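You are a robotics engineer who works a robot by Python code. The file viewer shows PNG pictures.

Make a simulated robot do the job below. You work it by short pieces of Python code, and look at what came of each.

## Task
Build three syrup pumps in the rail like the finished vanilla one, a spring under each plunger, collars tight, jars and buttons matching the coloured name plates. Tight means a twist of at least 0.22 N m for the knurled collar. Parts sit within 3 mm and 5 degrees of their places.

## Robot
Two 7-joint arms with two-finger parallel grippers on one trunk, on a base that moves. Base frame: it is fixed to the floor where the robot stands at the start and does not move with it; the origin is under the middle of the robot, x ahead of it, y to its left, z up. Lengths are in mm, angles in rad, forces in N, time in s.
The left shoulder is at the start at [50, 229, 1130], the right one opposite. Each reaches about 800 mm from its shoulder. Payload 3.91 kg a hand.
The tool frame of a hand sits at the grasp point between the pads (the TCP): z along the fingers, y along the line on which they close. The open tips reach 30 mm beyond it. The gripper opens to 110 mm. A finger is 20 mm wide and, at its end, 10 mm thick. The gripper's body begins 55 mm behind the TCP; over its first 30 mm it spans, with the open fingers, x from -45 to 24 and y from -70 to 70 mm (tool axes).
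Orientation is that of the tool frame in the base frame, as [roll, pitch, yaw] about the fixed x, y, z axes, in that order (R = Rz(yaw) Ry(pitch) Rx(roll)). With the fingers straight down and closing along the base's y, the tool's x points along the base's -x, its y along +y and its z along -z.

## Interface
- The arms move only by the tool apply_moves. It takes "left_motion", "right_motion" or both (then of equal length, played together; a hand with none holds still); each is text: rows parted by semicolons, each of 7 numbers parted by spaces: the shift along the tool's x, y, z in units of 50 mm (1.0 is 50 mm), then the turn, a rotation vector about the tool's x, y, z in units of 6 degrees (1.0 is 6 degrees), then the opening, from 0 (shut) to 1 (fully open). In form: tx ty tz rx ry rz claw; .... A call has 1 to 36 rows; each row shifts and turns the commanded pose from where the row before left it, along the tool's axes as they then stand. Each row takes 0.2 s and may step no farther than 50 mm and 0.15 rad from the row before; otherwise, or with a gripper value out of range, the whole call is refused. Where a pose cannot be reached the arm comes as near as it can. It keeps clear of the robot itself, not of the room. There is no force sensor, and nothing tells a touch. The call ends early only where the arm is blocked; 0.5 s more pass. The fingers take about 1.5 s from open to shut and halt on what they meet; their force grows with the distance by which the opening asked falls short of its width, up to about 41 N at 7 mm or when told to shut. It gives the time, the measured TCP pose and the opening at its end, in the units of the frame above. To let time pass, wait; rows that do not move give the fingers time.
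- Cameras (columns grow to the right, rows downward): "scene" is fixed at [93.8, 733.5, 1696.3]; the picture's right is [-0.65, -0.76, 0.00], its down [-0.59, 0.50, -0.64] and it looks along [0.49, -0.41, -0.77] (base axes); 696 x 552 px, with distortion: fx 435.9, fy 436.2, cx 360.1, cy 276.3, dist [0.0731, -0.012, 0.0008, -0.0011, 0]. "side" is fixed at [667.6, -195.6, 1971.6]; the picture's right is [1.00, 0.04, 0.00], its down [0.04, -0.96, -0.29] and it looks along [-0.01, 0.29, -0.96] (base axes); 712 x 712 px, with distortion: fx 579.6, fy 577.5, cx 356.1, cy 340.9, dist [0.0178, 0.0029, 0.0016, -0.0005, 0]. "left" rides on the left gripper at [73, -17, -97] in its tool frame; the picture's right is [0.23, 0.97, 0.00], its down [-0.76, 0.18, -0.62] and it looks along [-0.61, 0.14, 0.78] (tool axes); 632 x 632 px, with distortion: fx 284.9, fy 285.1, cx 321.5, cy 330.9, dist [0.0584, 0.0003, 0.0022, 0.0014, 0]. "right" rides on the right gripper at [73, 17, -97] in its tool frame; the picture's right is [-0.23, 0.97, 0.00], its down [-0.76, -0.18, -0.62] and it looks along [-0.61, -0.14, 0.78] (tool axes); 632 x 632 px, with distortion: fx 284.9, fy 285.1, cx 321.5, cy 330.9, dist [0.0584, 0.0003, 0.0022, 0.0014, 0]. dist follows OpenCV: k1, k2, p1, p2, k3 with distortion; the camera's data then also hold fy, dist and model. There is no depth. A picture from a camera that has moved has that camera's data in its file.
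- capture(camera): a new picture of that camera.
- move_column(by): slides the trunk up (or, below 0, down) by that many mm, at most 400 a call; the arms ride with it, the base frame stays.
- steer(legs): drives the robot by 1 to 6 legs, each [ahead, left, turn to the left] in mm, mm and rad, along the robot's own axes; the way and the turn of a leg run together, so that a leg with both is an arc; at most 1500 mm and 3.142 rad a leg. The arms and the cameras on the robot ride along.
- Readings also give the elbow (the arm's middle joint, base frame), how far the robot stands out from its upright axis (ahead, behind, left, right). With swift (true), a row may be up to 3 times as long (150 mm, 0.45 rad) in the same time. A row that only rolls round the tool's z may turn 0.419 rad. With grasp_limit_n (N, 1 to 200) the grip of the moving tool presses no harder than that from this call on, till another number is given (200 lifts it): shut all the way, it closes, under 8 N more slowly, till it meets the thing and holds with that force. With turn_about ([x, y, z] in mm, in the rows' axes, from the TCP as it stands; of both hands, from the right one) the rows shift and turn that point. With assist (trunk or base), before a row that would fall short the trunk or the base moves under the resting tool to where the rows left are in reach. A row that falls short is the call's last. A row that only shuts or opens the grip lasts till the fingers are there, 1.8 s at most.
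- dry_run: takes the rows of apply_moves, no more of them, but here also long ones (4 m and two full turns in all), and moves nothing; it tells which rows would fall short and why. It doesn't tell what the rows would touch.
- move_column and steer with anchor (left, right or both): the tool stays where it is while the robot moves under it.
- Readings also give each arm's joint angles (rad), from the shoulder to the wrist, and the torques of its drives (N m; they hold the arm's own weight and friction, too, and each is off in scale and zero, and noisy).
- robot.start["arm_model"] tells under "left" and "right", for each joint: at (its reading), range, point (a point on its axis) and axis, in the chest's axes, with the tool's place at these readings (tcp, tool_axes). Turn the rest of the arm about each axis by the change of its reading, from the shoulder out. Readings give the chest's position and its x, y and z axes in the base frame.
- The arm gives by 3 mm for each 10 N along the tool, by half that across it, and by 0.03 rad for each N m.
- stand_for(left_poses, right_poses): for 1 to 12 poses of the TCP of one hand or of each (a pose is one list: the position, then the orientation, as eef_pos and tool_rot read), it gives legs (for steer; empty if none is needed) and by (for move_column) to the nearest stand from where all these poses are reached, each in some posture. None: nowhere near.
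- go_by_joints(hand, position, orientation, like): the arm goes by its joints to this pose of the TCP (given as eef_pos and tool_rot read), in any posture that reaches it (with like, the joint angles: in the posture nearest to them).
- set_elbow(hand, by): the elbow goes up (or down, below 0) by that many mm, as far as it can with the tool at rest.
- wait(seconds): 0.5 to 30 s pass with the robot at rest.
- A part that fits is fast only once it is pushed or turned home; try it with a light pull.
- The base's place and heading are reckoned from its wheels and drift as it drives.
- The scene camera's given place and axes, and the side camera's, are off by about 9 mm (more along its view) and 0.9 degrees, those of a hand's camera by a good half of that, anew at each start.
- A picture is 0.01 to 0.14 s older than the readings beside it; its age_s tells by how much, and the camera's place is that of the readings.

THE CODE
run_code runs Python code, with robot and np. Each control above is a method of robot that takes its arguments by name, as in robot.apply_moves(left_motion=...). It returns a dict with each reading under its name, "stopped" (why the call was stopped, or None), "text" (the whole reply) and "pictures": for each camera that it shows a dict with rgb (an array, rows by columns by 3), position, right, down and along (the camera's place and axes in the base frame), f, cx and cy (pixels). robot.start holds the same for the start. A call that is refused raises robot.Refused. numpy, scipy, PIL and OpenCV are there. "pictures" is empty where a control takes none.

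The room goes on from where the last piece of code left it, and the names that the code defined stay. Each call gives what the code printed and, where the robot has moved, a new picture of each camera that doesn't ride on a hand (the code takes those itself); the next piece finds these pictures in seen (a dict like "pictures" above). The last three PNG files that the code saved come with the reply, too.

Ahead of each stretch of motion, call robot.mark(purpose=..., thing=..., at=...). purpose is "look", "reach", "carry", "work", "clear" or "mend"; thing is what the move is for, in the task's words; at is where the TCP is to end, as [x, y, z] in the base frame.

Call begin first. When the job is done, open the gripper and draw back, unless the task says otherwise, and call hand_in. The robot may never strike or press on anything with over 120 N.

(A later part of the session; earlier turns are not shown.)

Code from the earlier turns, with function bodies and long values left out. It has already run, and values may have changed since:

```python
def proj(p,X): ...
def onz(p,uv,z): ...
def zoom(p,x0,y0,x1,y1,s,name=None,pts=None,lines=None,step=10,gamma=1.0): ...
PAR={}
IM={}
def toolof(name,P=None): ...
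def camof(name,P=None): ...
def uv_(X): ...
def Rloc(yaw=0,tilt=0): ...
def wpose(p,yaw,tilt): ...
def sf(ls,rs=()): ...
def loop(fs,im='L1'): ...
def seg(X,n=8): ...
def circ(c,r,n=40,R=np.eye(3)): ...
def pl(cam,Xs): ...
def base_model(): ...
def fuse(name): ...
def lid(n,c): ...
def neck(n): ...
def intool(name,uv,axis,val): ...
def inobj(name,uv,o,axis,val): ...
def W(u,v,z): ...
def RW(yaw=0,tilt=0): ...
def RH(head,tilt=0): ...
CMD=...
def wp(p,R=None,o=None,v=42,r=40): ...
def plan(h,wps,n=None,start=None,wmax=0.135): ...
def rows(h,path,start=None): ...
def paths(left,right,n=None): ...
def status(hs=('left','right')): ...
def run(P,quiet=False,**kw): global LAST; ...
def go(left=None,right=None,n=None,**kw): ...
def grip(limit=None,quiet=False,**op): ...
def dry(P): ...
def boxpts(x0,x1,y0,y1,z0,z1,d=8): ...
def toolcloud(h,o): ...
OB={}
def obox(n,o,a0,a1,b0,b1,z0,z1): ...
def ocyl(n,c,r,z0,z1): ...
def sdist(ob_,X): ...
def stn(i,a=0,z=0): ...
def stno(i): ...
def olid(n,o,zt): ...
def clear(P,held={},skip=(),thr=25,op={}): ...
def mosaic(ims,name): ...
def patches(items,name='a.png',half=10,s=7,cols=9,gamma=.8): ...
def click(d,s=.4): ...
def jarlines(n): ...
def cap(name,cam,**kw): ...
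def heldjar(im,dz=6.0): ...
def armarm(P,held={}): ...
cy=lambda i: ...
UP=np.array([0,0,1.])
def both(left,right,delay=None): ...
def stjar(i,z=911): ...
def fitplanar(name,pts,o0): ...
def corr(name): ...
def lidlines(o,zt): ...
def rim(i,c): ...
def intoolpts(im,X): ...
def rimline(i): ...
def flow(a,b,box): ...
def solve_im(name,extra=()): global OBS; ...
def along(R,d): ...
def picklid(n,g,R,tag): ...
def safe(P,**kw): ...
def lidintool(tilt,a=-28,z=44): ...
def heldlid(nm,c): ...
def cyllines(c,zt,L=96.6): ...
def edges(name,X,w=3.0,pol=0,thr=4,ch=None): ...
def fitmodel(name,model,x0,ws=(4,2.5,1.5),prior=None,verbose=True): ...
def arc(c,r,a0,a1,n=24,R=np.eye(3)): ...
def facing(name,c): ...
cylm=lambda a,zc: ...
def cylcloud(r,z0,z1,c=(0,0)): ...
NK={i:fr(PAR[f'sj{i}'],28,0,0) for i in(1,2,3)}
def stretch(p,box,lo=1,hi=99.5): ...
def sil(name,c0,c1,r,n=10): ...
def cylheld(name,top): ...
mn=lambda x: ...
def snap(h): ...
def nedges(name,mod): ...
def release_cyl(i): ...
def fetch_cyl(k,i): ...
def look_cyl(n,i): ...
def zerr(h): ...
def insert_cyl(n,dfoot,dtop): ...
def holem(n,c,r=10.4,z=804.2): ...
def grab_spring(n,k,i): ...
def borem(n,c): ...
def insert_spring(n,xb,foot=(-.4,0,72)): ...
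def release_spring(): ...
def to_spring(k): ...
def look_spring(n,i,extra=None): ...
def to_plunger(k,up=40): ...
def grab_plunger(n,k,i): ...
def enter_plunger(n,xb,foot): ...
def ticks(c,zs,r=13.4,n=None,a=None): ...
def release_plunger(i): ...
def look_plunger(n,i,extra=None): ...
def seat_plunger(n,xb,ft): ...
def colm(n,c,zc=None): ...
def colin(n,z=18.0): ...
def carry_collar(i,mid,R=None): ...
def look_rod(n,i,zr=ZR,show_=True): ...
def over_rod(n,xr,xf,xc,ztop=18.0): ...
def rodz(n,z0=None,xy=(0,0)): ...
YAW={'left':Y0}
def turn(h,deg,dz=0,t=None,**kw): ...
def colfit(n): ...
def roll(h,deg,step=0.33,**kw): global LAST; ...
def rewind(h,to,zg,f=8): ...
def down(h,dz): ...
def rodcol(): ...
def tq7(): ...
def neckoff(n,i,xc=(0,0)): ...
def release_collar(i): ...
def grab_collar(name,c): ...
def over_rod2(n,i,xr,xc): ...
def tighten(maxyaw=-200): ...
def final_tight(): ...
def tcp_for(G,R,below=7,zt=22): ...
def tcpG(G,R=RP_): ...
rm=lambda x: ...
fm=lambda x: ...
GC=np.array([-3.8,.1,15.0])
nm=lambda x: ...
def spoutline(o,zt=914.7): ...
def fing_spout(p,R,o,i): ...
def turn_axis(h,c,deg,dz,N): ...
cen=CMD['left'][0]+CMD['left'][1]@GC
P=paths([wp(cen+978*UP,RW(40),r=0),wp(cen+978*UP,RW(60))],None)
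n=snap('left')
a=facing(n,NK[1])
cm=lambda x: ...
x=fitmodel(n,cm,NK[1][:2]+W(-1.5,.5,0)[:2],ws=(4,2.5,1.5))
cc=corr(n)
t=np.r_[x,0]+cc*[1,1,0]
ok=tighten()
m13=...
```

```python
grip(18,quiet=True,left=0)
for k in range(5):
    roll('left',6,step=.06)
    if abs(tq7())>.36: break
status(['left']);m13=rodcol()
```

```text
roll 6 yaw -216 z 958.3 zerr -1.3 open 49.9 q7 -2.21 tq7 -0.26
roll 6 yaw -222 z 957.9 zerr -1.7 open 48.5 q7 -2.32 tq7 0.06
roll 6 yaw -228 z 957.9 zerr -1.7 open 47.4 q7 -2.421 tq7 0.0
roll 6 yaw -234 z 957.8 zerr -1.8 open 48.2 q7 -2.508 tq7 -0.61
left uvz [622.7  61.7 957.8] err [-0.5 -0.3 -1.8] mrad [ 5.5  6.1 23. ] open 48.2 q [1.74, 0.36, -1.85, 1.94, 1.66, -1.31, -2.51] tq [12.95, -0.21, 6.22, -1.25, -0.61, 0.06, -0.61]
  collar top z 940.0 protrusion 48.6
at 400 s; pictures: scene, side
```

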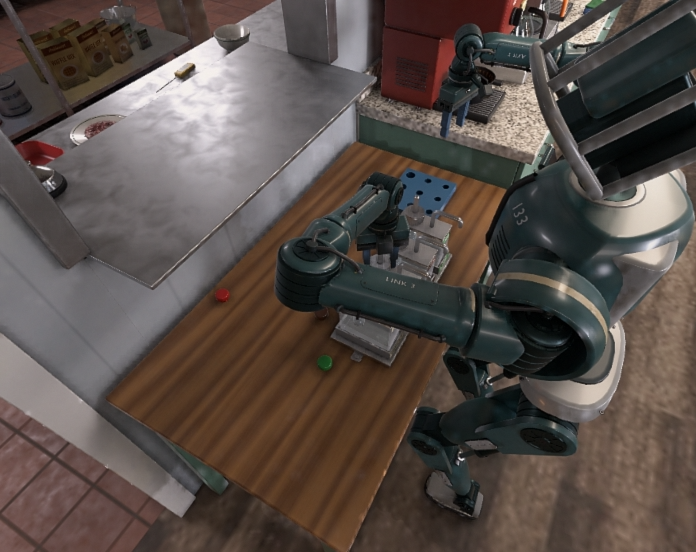

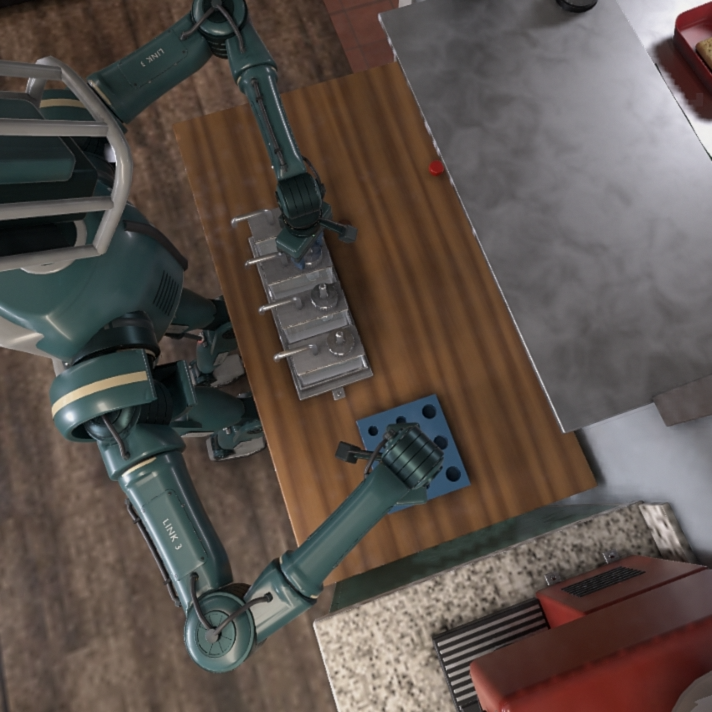

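```python
robot.mark(purpose="clear",thing="knurled collar",at=(CMD['left'][0]+75*UP).tolist());grip(left=60,quiet=True);ocyl('colS1',NK[1],25,918,943)
BT={k:np.array([*PAR[k],0]) for k in('brown','green','red')};ZB=PAR['zbtn'][0];print(ZB)
p0=CMD['left'][0];b=BT['brown']
P=paths([wp(p0+82*UP,r=25),wp(b+W(10,-15,1040),RW(-182),54,r=55),wp(b+W(4,0,865),RW(-180),v=32)],None);clear(P,thr=25)
clear({'left':plan('left',[wp(b+814*UP)],start=P['left'][-1])},thr=25);dry(P)
```

```text
800.280102183132
left 16 rows; ik err 0.0 joint margin 0.43 q end [1.6, 0.5, -2.01, 1.58, 1.59, -1.15, -2.06] [(4.4, 'colS1', 'finger', 0), (8.2, 'lidS1_spout', 'finger', 0), (11.4, 'cylS1', 'finger', 0), (13.5, 'lidS1_neck', 'finger', 0), (18.0, 'rod1', 'finger', 3), (22.6, 'lidS1', 'finger', 0), (24.3, 'btn0', 'body', 0)]
left 3 rows; ik err 0.0 joint margin 0.55 q end [1.48, 0.48, -2.01, 1.52, 1.51, -1.08, -2.06] [(-10.4, 'btn0', 'body', 0), (-2.6, 'rod1', 'body', 0), (3.9, 'jar0', 'finger', 0), (3.9, 'vlid', 'finger', 0), (4.2, 'jar1', 'finger', 0), (4.2, 'lidS1', 'finger', 0), (5.0, 'table', 'finger', 2), (9.4, 'brown', 'finger', 1), (16.0, 'jar0', 'body', 2), (16.0, 'vlid', 'body', 2), (16.4, 'colS1', 'body', 0), (17.0, 'col0', 'finger', 0), (17.5, 'jar1', 'body', 2), (17.5, 'lidS1', 'body', 2), (18.3, 'colS1', 'finger', 0), (18.4, 'col0', 'body', 0), (21.4, 'cylS1', 'body', 0), (22.9, 'btn0', 'arm', 2), (23.0, 'vlid_neck', 'finger', 0), (24.3, 'lidS1_neck', 'finger', 0)]
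{'left': 16} every row is in reach
at 400 s; pictures: scene, side
```

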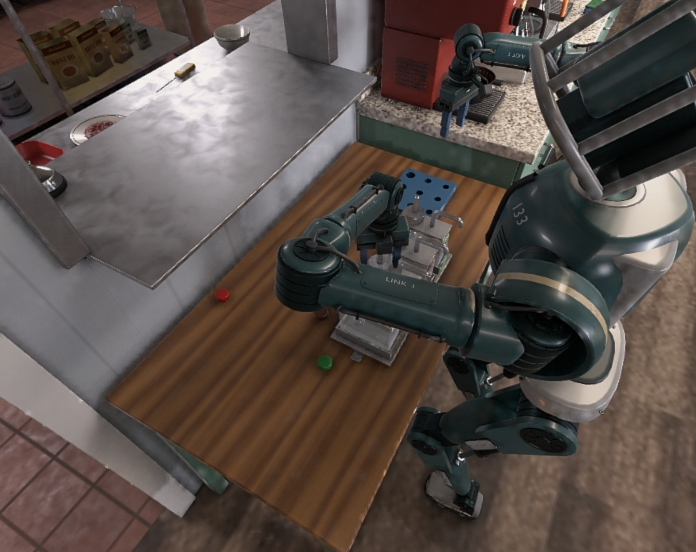

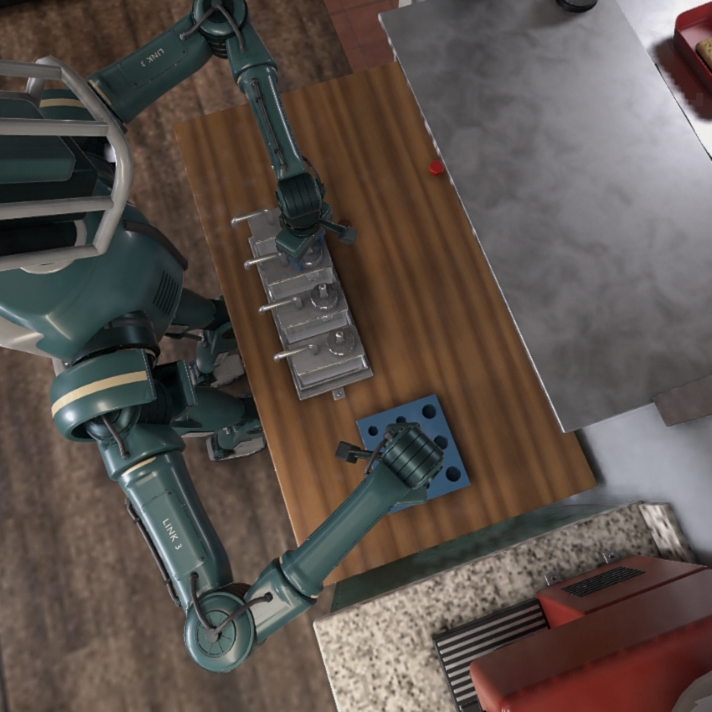

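```python
import inspect
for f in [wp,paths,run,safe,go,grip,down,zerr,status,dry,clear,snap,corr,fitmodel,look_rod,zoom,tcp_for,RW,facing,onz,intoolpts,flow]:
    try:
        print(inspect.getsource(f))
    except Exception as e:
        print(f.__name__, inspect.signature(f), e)
print(CMD['left'][0], uv_(CMD['left'][0]), CMD['left'][2])
print(type(P), P.keys() if isinstance(P,dict) else len(P))
print(list(OB.keys()))
```

```text
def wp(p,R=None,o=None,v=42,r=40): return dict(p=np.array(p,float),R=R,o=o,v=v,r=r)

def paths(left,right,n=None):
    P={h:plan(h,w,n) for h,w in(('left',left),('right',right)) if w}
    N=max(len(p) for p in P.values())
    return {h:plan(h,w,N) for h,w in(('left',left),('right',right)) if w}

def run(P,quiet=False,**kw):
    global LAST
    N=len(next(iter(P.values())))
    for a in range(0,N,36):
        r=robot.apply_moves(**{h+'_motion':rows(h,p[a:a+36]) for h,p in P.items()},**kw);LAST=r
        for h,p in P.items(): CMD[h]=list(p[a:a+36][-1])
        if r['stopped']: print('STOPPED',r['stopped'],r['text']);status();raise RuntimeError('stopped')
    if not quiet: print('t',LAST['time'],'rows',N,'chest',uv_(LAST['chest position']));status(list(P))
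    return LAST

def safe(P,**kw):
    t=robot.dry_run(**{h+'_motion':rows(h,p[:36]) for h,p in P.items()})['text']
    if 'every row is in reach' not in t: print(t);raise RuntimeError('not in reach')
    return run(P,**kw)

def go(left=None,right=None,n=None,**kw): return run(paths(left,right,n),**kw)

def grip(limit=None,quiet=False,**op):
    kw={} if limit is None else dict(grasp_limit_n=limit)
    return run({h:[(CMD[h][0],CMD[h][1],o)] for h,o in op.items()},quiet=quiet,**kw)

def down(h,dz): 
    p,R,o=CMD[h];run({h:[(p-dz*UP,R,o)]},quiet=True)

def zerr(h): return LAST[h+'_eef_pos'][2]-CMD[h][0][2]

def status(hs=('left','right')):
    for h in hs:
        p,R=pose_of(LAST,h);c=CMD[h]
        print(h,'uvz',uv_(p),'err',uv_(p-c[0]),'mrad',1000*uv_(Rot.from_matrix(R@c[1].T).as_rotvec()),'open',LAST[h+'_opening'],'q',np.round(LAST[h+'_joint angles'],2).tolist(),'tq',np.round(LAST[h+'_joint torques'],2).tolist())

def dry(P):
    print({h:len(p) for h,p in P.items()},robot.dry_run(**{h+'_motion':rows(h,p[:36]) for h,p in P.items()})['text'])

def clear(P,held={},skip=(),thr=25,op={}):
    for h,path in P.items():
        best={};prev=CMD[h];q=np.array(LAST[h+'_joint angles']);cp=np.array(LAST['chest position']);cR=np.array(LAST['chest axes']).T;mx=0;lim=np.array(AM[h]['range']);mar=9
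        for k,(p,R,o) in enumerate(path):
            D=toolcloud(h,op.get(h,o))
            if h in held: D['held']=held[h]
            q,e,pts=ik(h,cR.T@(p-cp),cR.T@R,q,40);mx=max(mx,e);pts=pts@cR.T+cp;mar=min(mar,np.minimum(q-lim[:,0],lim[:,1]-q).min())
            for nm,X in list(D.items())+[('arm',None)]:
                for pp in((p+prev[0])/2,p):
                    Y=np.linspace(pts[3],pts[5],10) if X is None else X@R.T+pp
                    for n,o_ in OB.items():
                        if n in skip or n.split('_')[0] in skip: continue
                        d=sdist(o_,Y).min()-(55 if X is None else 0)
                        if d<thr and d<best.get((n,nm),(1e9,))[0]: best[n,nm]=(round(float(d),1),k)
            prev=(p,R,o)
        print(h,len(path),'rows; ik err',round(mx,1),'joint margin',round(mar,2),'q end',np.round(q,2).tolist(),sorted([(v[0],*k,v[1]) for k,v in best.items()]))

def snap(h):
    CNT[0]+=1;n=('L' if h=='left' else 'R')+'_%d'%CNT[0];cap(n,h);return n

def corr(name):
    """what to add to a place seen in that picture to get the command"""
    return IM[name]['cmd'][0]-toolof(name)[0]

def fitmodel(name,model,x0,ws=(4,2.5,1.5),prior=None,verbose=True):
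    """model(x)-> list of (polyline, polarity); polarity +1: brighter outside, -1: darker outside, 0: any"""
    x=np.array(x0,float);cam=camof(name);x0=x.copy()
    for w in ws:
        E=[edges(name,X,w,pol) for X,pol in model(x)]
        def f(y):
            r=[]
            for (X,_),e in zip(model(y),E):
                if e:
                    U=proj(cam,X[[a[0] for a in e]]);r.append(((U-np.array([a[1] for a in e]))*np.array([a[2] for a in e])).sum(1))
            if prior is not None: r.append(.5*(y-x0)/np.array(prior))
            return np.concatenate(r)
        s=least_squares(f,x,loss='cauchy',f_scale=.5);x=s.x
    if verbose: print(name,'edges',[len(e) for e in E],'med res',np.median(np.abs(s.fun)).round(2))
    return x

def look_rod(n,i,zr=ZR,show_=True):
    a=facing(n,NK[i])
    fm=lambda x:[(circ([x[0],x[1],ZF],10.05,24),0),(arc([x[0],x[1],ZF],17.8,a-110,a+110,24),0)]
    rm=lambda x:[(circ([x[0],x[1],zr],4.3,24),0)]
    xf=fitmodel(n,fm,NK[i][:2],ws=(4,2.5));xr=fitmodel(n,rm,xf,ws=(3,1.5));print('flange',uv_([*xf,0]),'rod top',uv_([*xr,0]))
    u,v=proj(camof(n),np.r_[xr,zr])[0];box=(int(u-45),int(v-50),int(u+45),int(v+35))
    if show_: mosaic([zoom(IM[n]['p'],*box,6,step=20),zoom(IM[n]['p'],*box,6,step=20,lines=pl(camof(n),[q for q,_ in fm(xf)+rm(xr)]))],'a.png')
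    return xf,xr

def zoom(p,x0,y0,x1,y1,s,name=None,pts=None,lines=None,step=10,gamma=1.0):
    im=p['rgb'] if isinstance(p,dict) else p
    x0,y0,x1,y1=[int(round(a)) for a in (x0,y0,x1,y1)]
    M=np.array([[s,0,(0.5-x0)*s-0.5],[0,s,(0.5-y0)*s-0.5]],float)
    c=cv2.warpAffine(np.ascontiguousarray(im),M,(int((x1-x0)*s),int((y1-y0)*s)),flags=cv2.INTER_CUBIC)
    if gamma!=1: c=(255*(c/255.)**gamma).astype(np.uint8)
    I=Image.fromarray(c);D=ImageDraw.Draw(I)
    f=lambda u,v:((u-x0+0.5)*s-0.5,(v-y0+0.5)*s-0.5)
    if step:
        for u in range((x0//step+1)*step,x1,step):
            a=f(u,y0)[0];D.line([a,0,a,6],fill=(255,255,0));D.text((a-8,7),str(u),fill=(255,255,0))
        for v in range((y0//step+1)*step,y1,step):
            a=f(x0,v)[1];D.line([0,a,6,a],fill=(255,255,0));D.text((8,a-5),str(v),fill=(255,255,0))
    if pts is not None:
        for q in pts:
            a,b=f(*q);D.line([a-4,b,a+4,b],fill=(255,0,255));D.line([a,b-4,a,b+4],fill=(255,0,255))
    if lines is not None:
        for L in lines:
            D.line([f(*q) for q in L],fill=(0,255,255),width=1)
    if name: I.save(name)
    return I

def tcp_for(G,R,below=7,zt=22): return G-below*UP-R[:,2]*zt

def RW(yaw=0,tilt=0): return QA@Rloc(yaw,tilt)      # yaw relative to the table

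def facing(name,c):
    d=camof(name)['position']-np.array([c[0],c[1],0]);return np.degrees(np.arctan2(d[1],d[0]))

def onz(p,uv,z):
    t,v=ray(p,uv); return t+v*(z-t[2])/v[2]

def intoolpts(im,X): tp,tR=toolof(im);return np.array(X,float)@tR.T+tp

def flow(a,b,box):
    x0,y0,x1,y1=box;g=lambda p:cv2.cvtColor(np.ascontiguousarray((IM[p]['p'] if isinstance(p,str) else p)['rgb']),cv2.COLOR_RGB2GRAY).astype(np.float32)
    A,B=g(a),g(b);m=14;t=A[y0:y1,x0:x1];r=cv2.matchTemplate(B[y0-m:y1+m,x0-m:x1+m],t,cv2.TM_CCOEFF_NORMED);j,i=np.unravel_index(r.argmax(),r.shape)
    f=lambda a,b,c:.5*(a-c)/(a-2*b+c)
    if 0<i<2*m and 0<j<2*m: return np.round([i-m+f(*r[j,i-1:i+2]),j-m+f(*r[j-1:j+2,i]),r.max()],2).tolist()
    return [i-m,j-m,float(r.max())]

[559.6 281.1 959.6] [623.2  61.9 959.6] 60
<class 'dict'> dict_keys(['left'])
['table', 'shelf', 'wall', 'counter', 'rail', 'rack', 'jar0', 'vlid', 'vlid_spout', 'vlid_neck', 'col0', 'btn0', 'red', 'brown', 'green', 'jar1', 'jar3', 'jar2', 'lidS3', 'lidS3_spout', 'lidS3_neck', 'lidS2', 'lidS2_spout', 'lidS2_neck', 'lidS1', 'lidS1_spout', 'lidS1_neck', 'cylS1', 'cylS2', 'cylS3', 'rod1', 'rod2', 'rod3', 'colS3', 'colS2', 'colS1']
at 400 s; pictures: none, as the robot has not moved
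```

```python
for p,R,o in P['left']: print(uv_(p),round(o,1))
clear(P,skip=('colS1','rod1'));dry(P)
for k in ['brown','green','red']: print(k,BT[k],uv_(BT[k]),OB[k])
print(OB['btn0'],OB['rod1'])
```

```text
[623.2  61.9 975.6] 60.0
[ 623.2   61.9 1004.8] 60.0
[ 629.9   66.9 1037.1] 59.8
[ 643.    76.5 1041.3] 59.0
[ 659.6   88.7 1041.1] 58.1
[ 676.1  100.9 1040.9] 57.2
[ 692.7  113.1 1040.6] 56.4
[ 707.9  124.5 1038.7] 55.5
[ 719.9  133.9 1033.1] 54.6
[ 729.4  142.1 1022.2] 54.0
[736.3 150.3 993.5] 54.0
[735.5 153.2 962.6] 54.0
[734.4 155.9 931.7] 54.0
[733.4 158.5 900.8] 54.0
[732.5 160.6 876.3] 54.0
[732.1 161.6 865. ] 54.0
left 16 rows; ik err 0.0 joint margin 0.43 q end [1.6, 0.5, -2.01, 1.58, 1.59, -1.15, -2.06] [(8.2, 'lidS1_spout', 'finger', 0), (11.4, 'cylS1', 'finger', 0), (13.5, 'lidS1_neck', 'finger', 0), (22.6, 'lidS1', 'finger', 0), (24.3, 'btn0', 'body', 0)]
{'left': 16} every row is in reach
brown [621.9 411.8   0. ] [728.1 161.6   0. ] ('c', array([621.7, 412.3]), 17, 779, 800)
green [508.  487.9   0. ] [649.1 273.4   0. ] ('c', array([507.8, 488.3]), 17, 779, 800)
red [828.6 569.3   0. ] [977.6 234.5   0. ] ('c', array([828.1, 570.2]), 17, 779, 800)
('c', array([526.5, 370. ]), 17, 941, 1003) ('c', array([560.9, 279.6]), 7, 938, 992)
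at 400 s; pictures: scene, side
```

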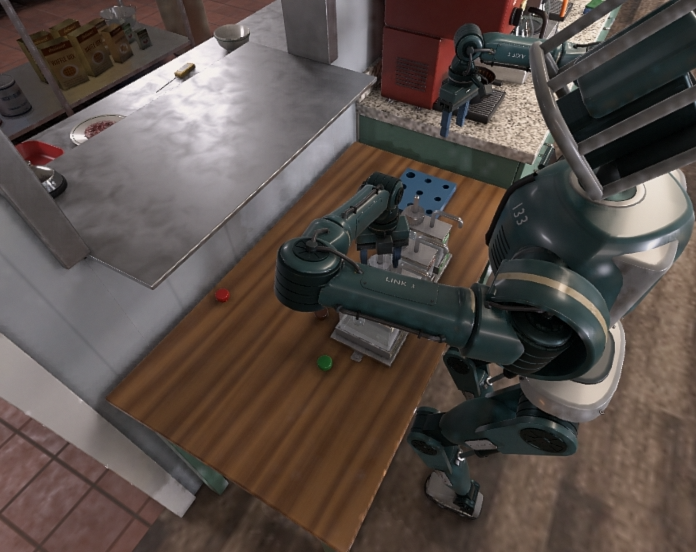

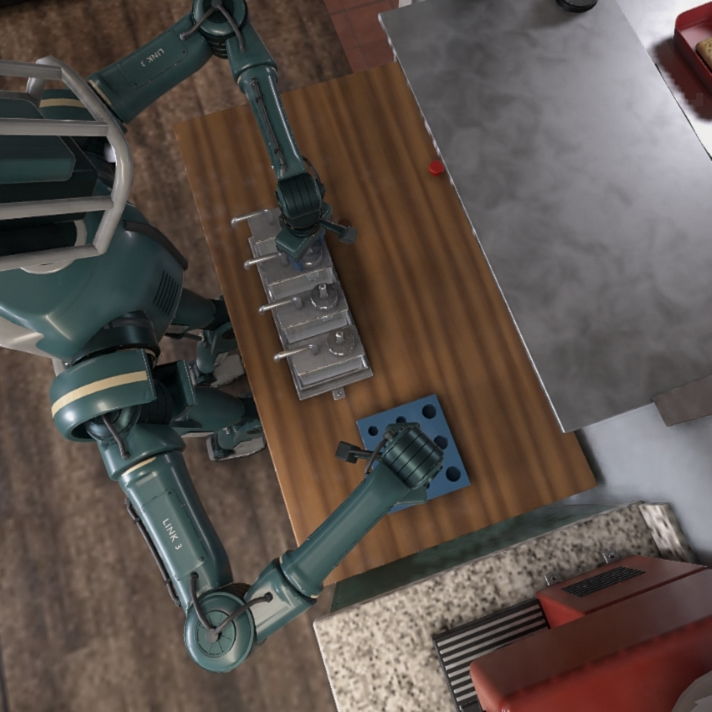

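```python
robot.mark(purpose="reach",thing="brown button",at=(BT['brown']+np.array([0,0,814])).tolist())
run(P)
n=snap('left');print(n,corr(n))
ZB=800.3
c=BT['brown']+ZB*UP
u,v=proj(camof(n),c)[0];print(u,v)
box=(u-60,v-60,u+60,v+60)
mosaic([zoom(IM[n]['p'],0,0,632,632,1,step=0),zoom(IM[n]['p'],*box,5.26,step=20,gamma=.7,lines=pl(camof(n),[circ(c,17,36)]))],'a.png')
```

```text
t 404.1 rows 16 chest [ 252.7   32.7 1183.8]
left uvz [730.8 162.1 864.3] err [-1.3  0.5 -0.7] mrad [0.6 5.  0.5] open 54.2 q [1.57, 0.5, -1.99, 1.58, 1.57, -1.15, -2.06] tq [15.61, 0.46, 5.87, -1.22, -0.29, 0.15, 0.04]
L_109 [ 1.4 -0.2  0.6]
321.84959118559857 259.356258152061
at 404 s; pictures: scene, side, a.png
```

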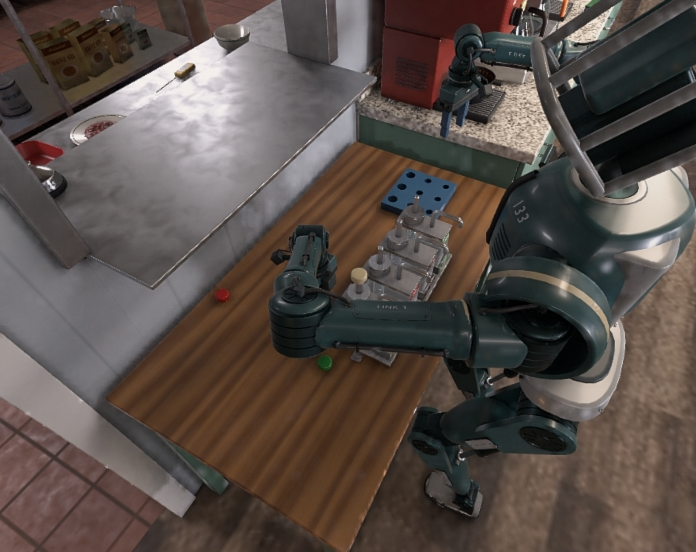

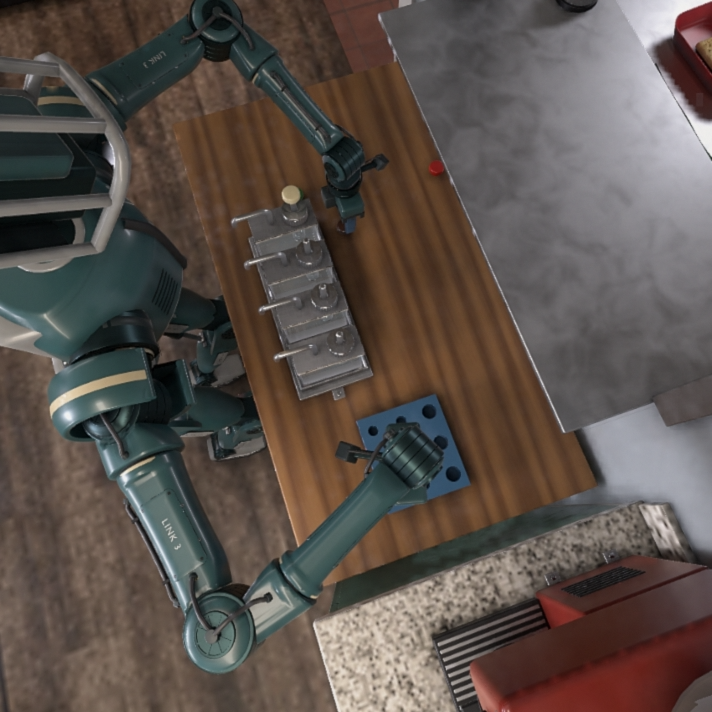

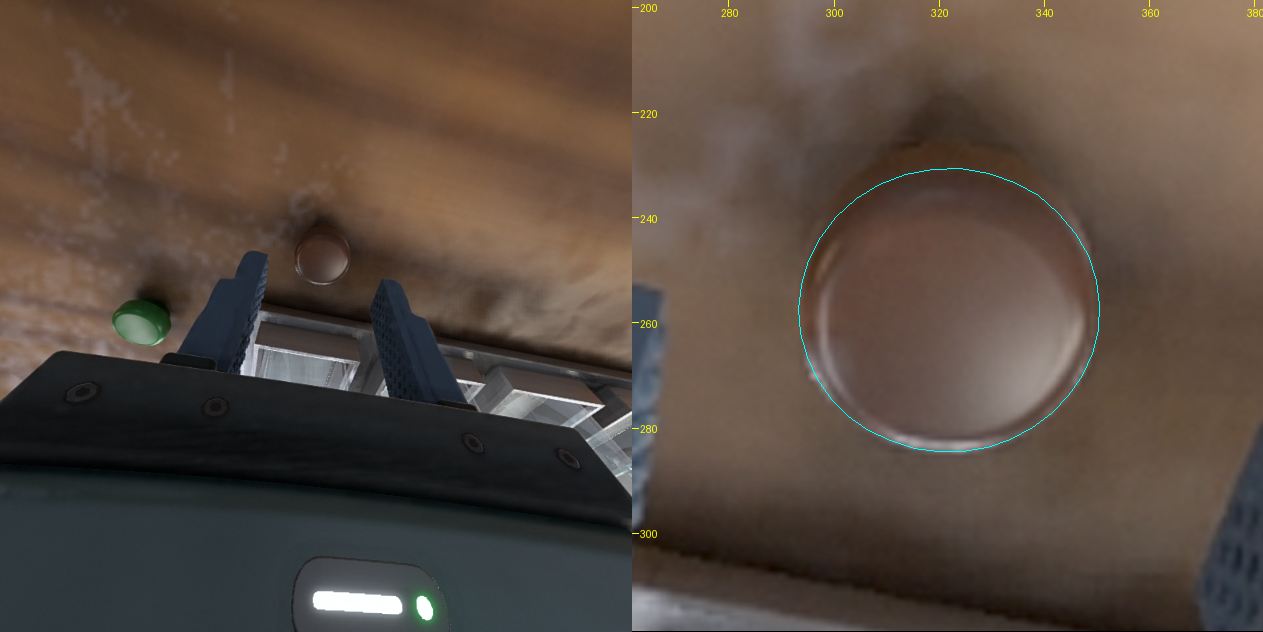

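```python
g=BT['green']+ZB*UP
u2,v2=proj(camof(n),g)[0]
L=[circ(g,17,36),circ(g-3*UP,17,36),circ(g-12*UP,17,36),circ(g-21*UP,9,36)]
mosaic([zoom(IM[n]['p'],u2-45,v2-50,u2+45,v2+40,7,step=20,gamma=.7),zoom(IM[n]['p'],u2-45,v2-50,u2+45,v2+40,7,step=20,gamma=.7,lines=pl(camof(n),L))],'a.png')
print([k for k in IM][-60:])
print(PAR.get('vbtn'))
```

```text
['R_51', 'R_52', 'R_53', 'R_54', 'R_55', 'R_56', 'R_57', 'R_58', 'L_59', 'L_60', 'S3', 'L_61', 'L_62', 'L_63', 'L_64', 'L_65', 'L_66', 'L_67', 'L_68', 'L_69', 'L_70', 'L_71', 'L_72', 'L_73', 'L_74', 'L_75', 'L_76', 'L_77', 'L_78', 'L_79', 'L_80', 'L_81', 'L_82', 'L_83', 'L_84', 'L_85', 'L_86', 'L_87', 'L_88', 'L_89', 'L_90', 'L_91', 'L_92', 'L_93', 'L_94', 'L_95', 'L_96', 'L_97', 'L_98', 'L_99', 'L_100', 'L_101', 'L_102', 'L_103', 'L_104', 'L_105', 'L_106', 'L_107', 'L_108', 'L_109']
[ 526.7  369.4 1003.1]
at 404 s; pictures: a.png
```

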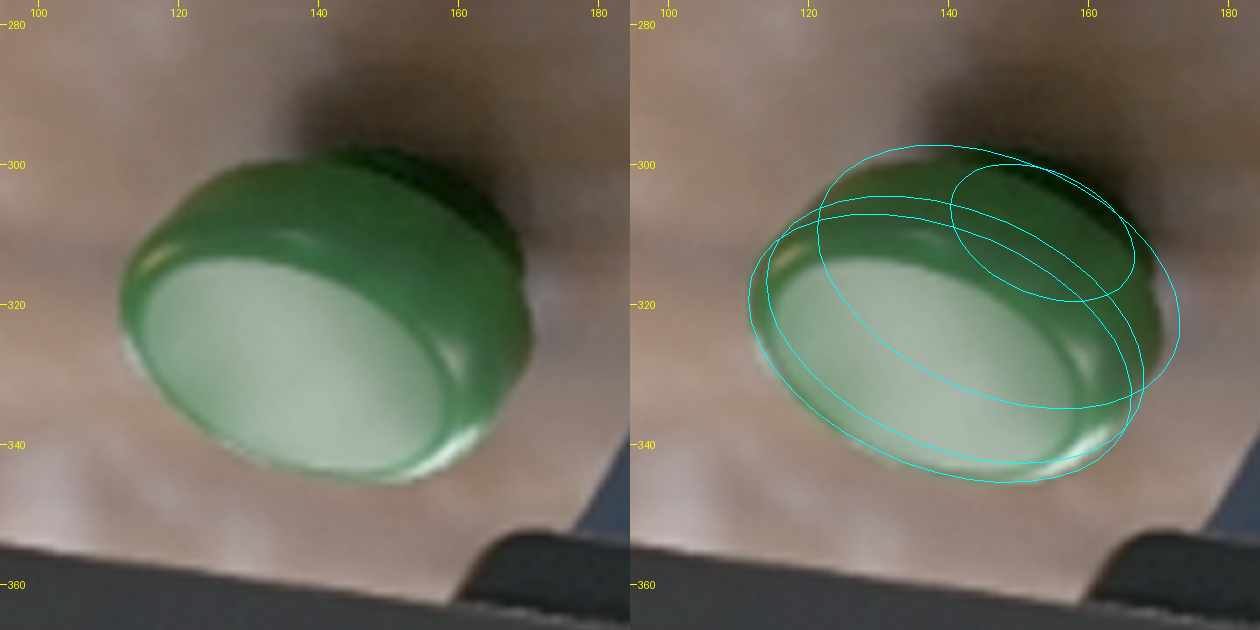

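```python
from scipy.spatial import ConvexHull
def btn_sil(name,c,ax=UP,R=17,h=12,f=3,N=48):
    """outline points (3D) of the button's disc: c centre of top face"""
    cam=camof(name);e1=np.cross(ax,[1,0,0.01]);e1/=np.linalg.norm(e1);e2=np.cross(ax,e1)
    pr=[(R-f+f*np.sin(t),-f+f*np.cos(t)) for t in np.linspace(0,np.pi/2,7)]+[(R,-h+1),(R-1,-h)]
    an=np.linspace(0,2*np.pi,N,endpoint=False)
    Q=np.array([[r*np.cos(a),r*np.sin(a),z] for r,z in pr for a in an]);X=Q[:,:1]*e1+Q[:,1:2]*e2+Q[:,2:]*ax
    H=ConvexHull(proj(cam,X+c)).vertices
    return X[H]
S=btn_sil(n,c);print(len(S))
m=lambda x:[(S+[x[0],x[1],ZB],0)]
xb=fitmodel(n,m,c[:2],ws=(3,1.5));print(uv_([*xb,0]))
S2=btn_sil(n,g);xg=fitmodel(n,lambda x:[(S2+[x[0],x[1],ZB],0)],g[:2],ws=(3,1.5));print(uv_([*xg,0]))
mosaic([zoom(IM[n]['p'],u-45,v-50,u+45,v+40,7,step=20,gamma=.7,lines=pl(camof(n),[S+[*xb,ZB]])),zoom(IM[n]['p'],u2-45,v2-50,u2+45,v2+40,7,step=20,gamma=.7,lines=pl(camof(n),[S2+[*xg,ZB]]))],'a.png')
```

```text
54
L_109 edges [24] med res 0.2
[728.  163.1   0. ]
L_109 edges [54] med res 0.24
[647.8 274.8   0. ]
at 404 s; pictures: a.png
```

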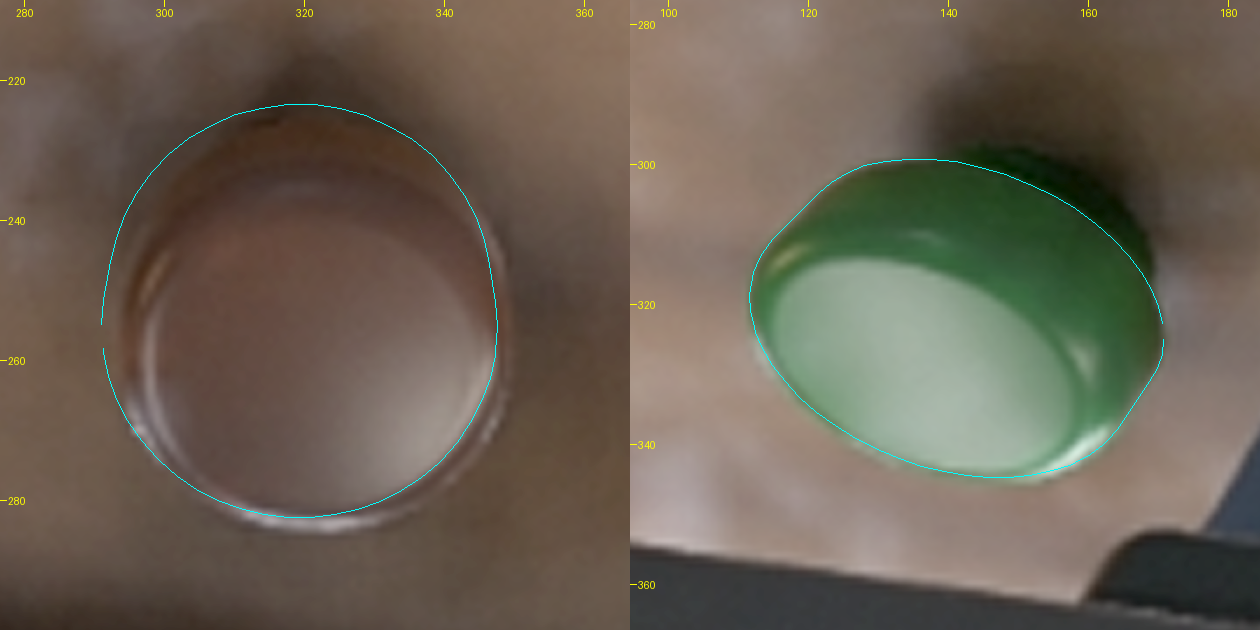

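```python
cr=corr(n);cr[2]=0
t=W(727.2,161.5,814.3)+cr
P=paths([wp(t+14*UP,None,50,v=30,r=10),wp(t,None,48,v=14)],None)
clear(P,skip=('brown',),thr=20)
robot.mark(purpose="reach",thing="brown button",at=t.tolist())
run(P)
na=snap('left')
grip(40,left=0)
nb=snap('left')
c=W(727.2,161.5,ZB)
u,v=proj(camof(nb),c)[0];print(u,v)
box=(u-80,v-80,u+80,v+80)
mosaic([zoom(IM[k]['p'],*box,4,step=20,gamma=.7,lines=pl(camof(k),[btn_sil(k,c)+c])) for k in(na,nb)],'a.png')
```

```text
left 4 rows; ik err 0.0 joint margin 0.54 q end [1.48, 0.47, -2.03, 1.51, 1.51, -1.07, -2.06] [(5.3, 'table', 'finger', 3), (16.3, 'jar0', 'body', 2), (16.3, 'vlid', 'body', 2), (17.5, 'jar1', 'body', 3), (17.6, 'lidS1', 'body', 3)]
t 405.4 rows 4 chest [ 252.8   32.7 1183.8]
left uvz [725.3 162.2 813.3] err [-3.1  1.4 -1. ] mrad [0.6 6.  0.5] open 47.5 q [1.47, 0.47, -2.01, 1.51, 1.51, -1.08, -2.06] tq [15.39, 0.26, 5.46, -0.79, -0.33, 0.15, 0.04]
t 406.2 rows 1 chest [ 252.8   32.7 1183.8]
left uvz [725.4 162.2 813.1] err [-3.   1.4 -1.2] mrad [0.6 6.  0.5] open 32.2 q [1.47, 0.47, -2.01, 1.51, 1.51, -1.08, -2.06] tq [14.81, 0.13, 5.56, -0.96, -0.27, 0.18, 0.01]
324.3040712812876 300.55624794859943
at 406 s; pictures: scene, side, a.png
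```

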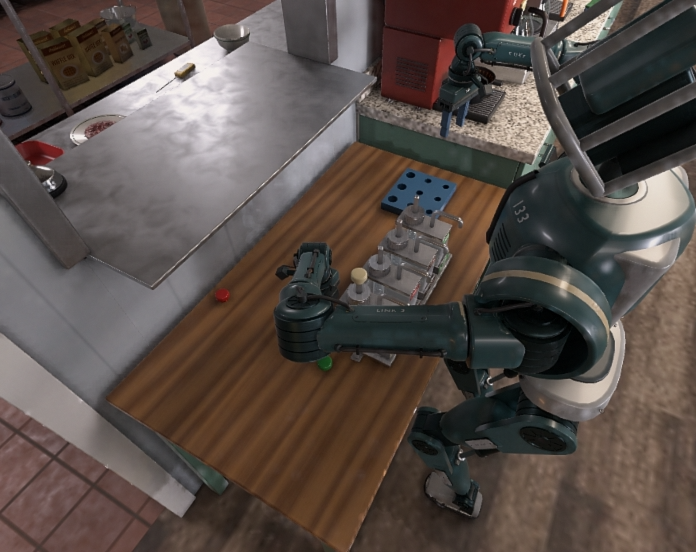

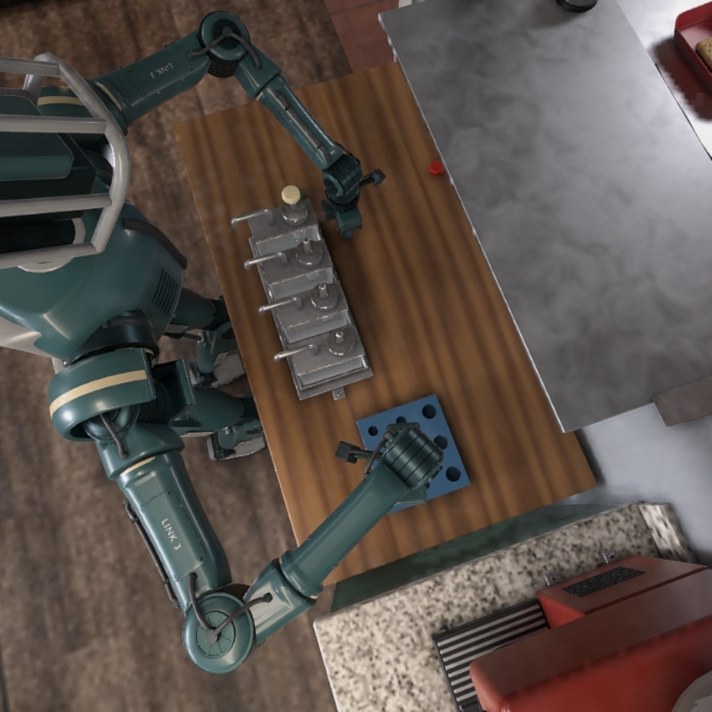

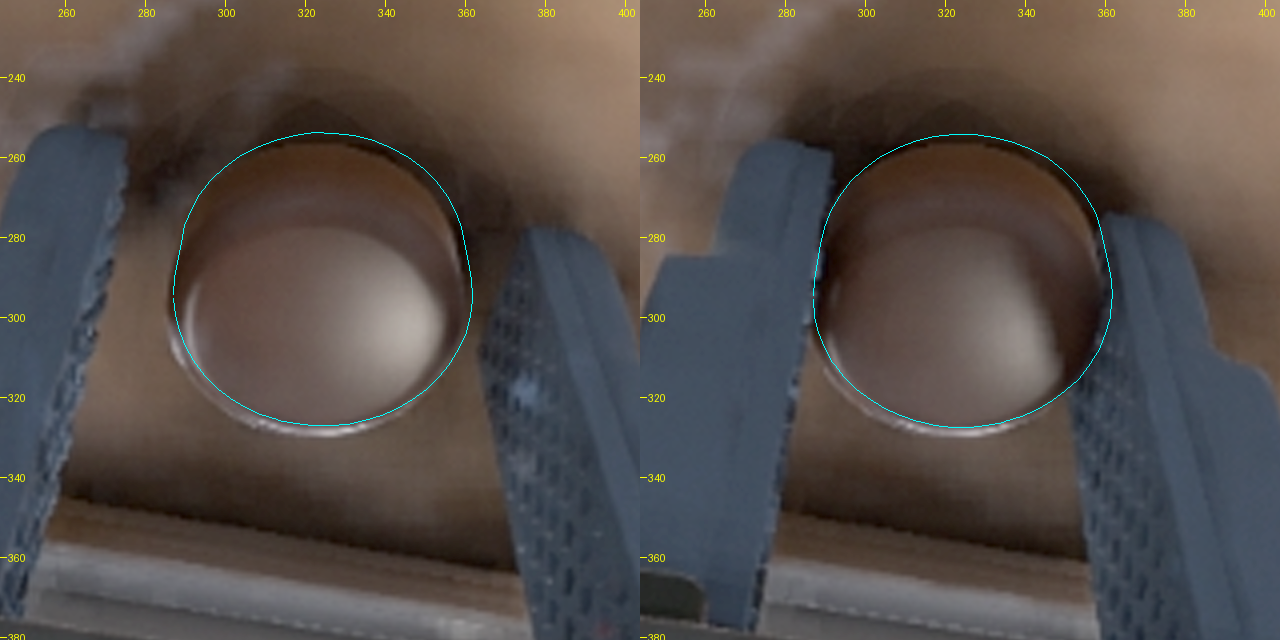

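```python
OB.pop('brown',None)
tp,tR=toolof(nb);BC=tR.T@(W(726.4,162.0,ZB)-tp);print('button top in tool',BC)
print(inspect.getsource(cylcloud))
HB=cylcloud(17,BC[2],BC[2]+21)
p0=CMD['left'][0]
print([uv_(k) for k in NK])
hov=W(623,-36.3,1070)
P=paths([wp(p0+W(3,0,90),r=30),wp(W(728,120,1040),RW(-172),r=60),wp(W(660,10,1078),RW(-157),r=40),wp(hov,RW(-150),v=30)],None)
for p,R,o in P['left']: print(uv_(p),round(o,1))
clear(P,held={'left':HB},op={'left':34},thr=30);dry(P);armarm(P)
```

```text
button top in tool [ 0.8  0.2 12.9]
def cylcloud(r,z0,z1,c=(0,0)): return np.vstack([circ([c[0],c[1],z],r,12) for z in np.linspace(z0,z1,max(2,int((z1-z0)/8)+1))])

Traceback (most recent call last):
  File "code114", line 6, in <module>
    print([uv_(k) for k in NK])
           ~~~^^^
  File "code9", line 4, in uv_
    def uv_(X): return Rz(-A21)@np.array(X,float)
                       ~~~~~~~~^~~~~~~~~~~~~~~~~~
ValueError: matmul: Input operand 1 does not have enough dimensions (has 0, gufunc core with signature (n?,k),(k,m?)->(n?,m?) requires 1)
at 406 s; pictures: none, as the robot has not moved
```

```python
print({k:uv_(np.r_[v[:2],0]) for k,v in NK.items()})
hov=W(623,-36.3,1070)
P=paths([wp(p0+W(3,0,90),r=30),wp(W(728,120,1040),RW(-172),r=60),wp(W(660,10,1078),RW(-157),r=40),wp(hov,RW(-150),v=30)],None)
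for p,R,o in P['left']: print(uv_(p),round(o,1))
clear(P,held={'left':HB},op={'left':34},thr=30);dry(P);armarm(P)
```

```text
{1: array([623.8,  60. ,   0. ]), 2: array([623.4, -36.5,   0. ]), 3: array([ 624.1, -131.7,    0. ])}
[729.  160.9 829.5] 0.0
[729.9 160.9 856.9] 0.0
[730.9 159.8 894.7] 0.0
[730.7 152.2 933.2] 0.0
[729.8 140.8 970.8] 0.0
[ 727.2  127.3 1007.5] 0.0
[ 717.   104.5 1037.4] 0.0
[ 699.9   74.5 1055.6] 0.0
[ 680.1   42.5 1066.8] 0.0
[ 661.3   13.4 1074.6] 0.0
[ 644.6   -9.2 1074.6] 0.0
[ 630.1  -27.5 1071.5] 0.0
[ 623.   -36.3 1070. ] 0.0
left 13 rows; ik err 0.0 joint margin 0.47 q end [1.96, 0.07, -1.73, 1.65, 1.95, -1.42, -1.09] [(9.0, 'table', 'held', 0), (12.9, 'table', 'finger', 0), (16.6, 'jar0', 'body', 0), (16.6, 'vlid', 'body', 0), (17.8, 'jar1', 'body', 0), (17.8, 'lidS1', 'body', 0), (27.9, 'btn0', 'arm', 0), (29.7, 'col0', 'body', 0)]
{'left': 13} every row is in reach
arm-arm (196, 12)
at 406 s; pictures: scene, side
```

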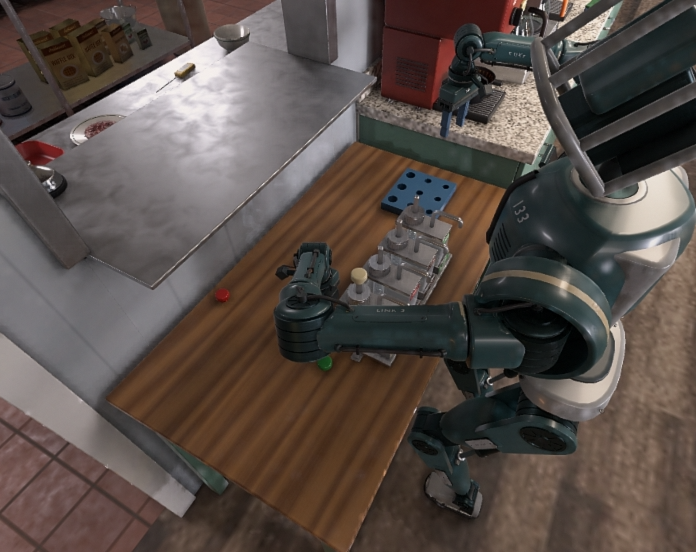

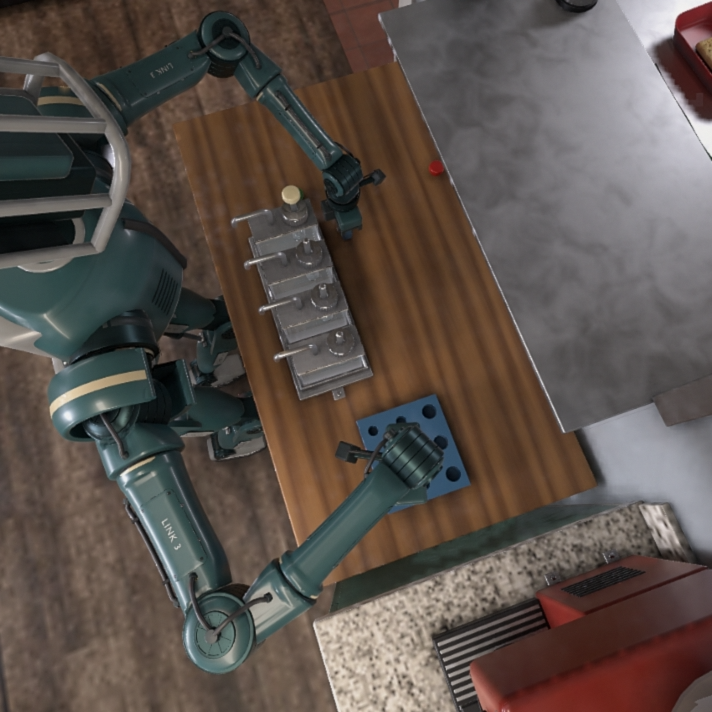

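```python
robot.mark(purpose="carry",thing="brown button",at=W(623,-36.3,1015).tolist())
run(P)
n=snap('left');print(n,corr(n))
xf,xr=look_rod(n,2,991,show_=False)
cb=intoolpts(n,BC);ax=-toolof(n)[1][:,2];print('button top',uv_(cb))
u,v=proj(camof(n),np.r_[xr,991])[0];box=(u-70,v-60,u+70,v+100)
a=facing(n,NK[2])
L=[circ([*xr,991],4.3,24),arc([*xr,989.3],6,a-90,a+90,12),btn_sil(n,cb,ax)+cb]
mosaic([zoom(IM[n]['p'],*box,4.5,step=20),zoom(IM[n]['p'],*box,4.5,step=20,lines=pl(camof(n),L))],'a.png')
```

```text
t 409.2 rows 13 chest [ 251.8   33.9 1180.5]
left uvz [ 622.8  -35.7 1068.5] err [-0.2  0.6 -1.5] mrad [-0.4 -2.5  3.9] open 32.2 q [1.99, 0.06, -1.76, 1.65, 1.98, -1.39, -1.09] tq [13.24, 2.49, 5.58, -3.43, -0.25, 0.25, 0.01]
L_112 [ 0.4 -0.4  1.3]
L_112 edges [11, 0] med res 0.51
L_112 edges [13] med res 0.34
flange [621.2 -38.9   0. ] rod top [621.4 -38.2   0. ]
button top [ 623.6  -35.5 1055.8]
at 409 s; pictures: scene, side, a.png
```

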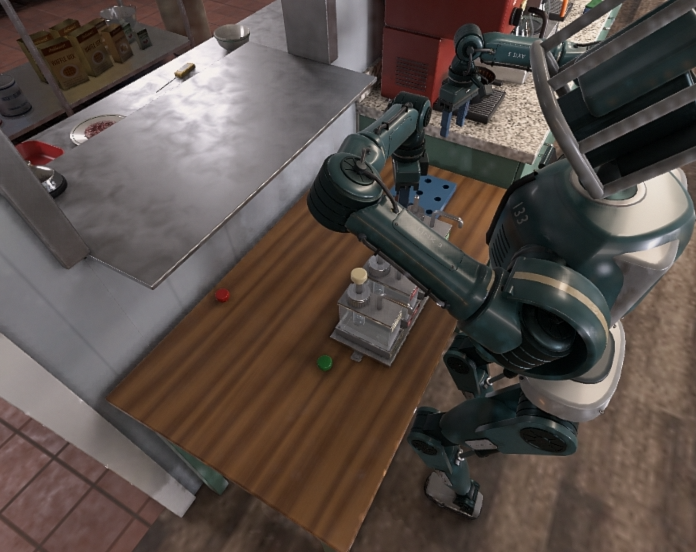

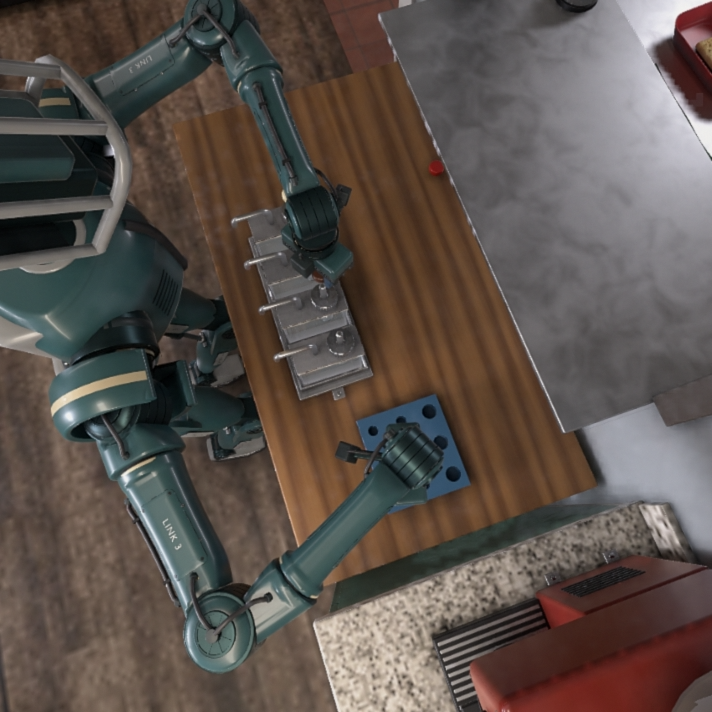

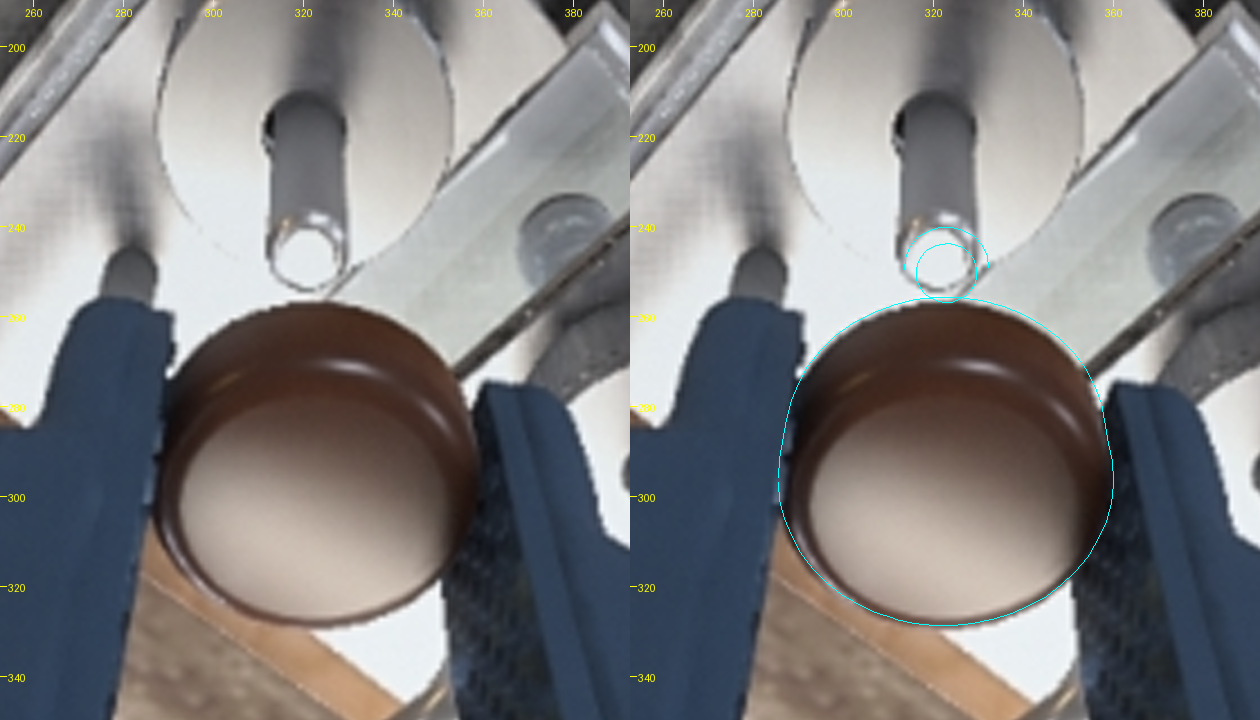

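```python
def rodfit(n,px,zr=991):
    s=onz(camof(n),px,zr);a=facing(n,s)
    rm=lambda x:[(circ([x[0],x[1],zr],4.3,24),0)]
    x=fitmodel(n,rm,s[:2],ws=(1.5,1.2));print('seed',uv_(s),'fit',uv_([*x,zr]));return s,np.r_[x,zr]
def btnfit(n,BC,axt=np.array([0,0,-1.])):
    tp,tR=toolof(n);cb=tp+tR@BC;ax=tR@axt;S=btn_sil(n,cb,ax)
    x=fitmodel(n,lambda x:[(S+cb+np.r_[x,0],0)],[0,0],ws=(2.5,1.5));print('button shift',uv_([*x,0]));return cb+np.r_[x,0],ax,S
s,xr=rodfit(n,(321.0,246.7))
cb,ax,S=btnfit(n,BC)
print('button top',uv_(cb),'bottom',uv_(cb-21*ax),'rod',uv_(xr),'offset',uv_(xr-(cb-21*ax)))
a=facing(n,NK[2])
L=[circ(xr,4.3,24),arc(xr-1.7*UP,6,a-90,a+90,12),S+cb,arc([*xr[:2],942],6,a-90,a+90,12),circ([*xr[:2],942],27,48),circ(cb,14,36)]
box=(321-45,246-50,321+45,246+90)
mosaic([zoom(IM[n]['p'],*box,6,step=20),zoom(IM[n]['p'],*box,6,step=20,lines=pl(camof(n),L))],'a.png')
```

```text
L_112 edges [21] med res 0.34
seed [622.3 -35.7 991. ] fit [621.5 -35.5 991. ]
L_112 edges [48] med res 0.18
button shift [-0.5 -0.2  0. ]
button top [ 623.1  -35.7 1055.8] bottom [ 623.2  -35.7 1034.8] rod [621.5 -35.5 991. ] offset [ -1.6   0.1 -43.8]
at 409 s; pictures: a.png
```

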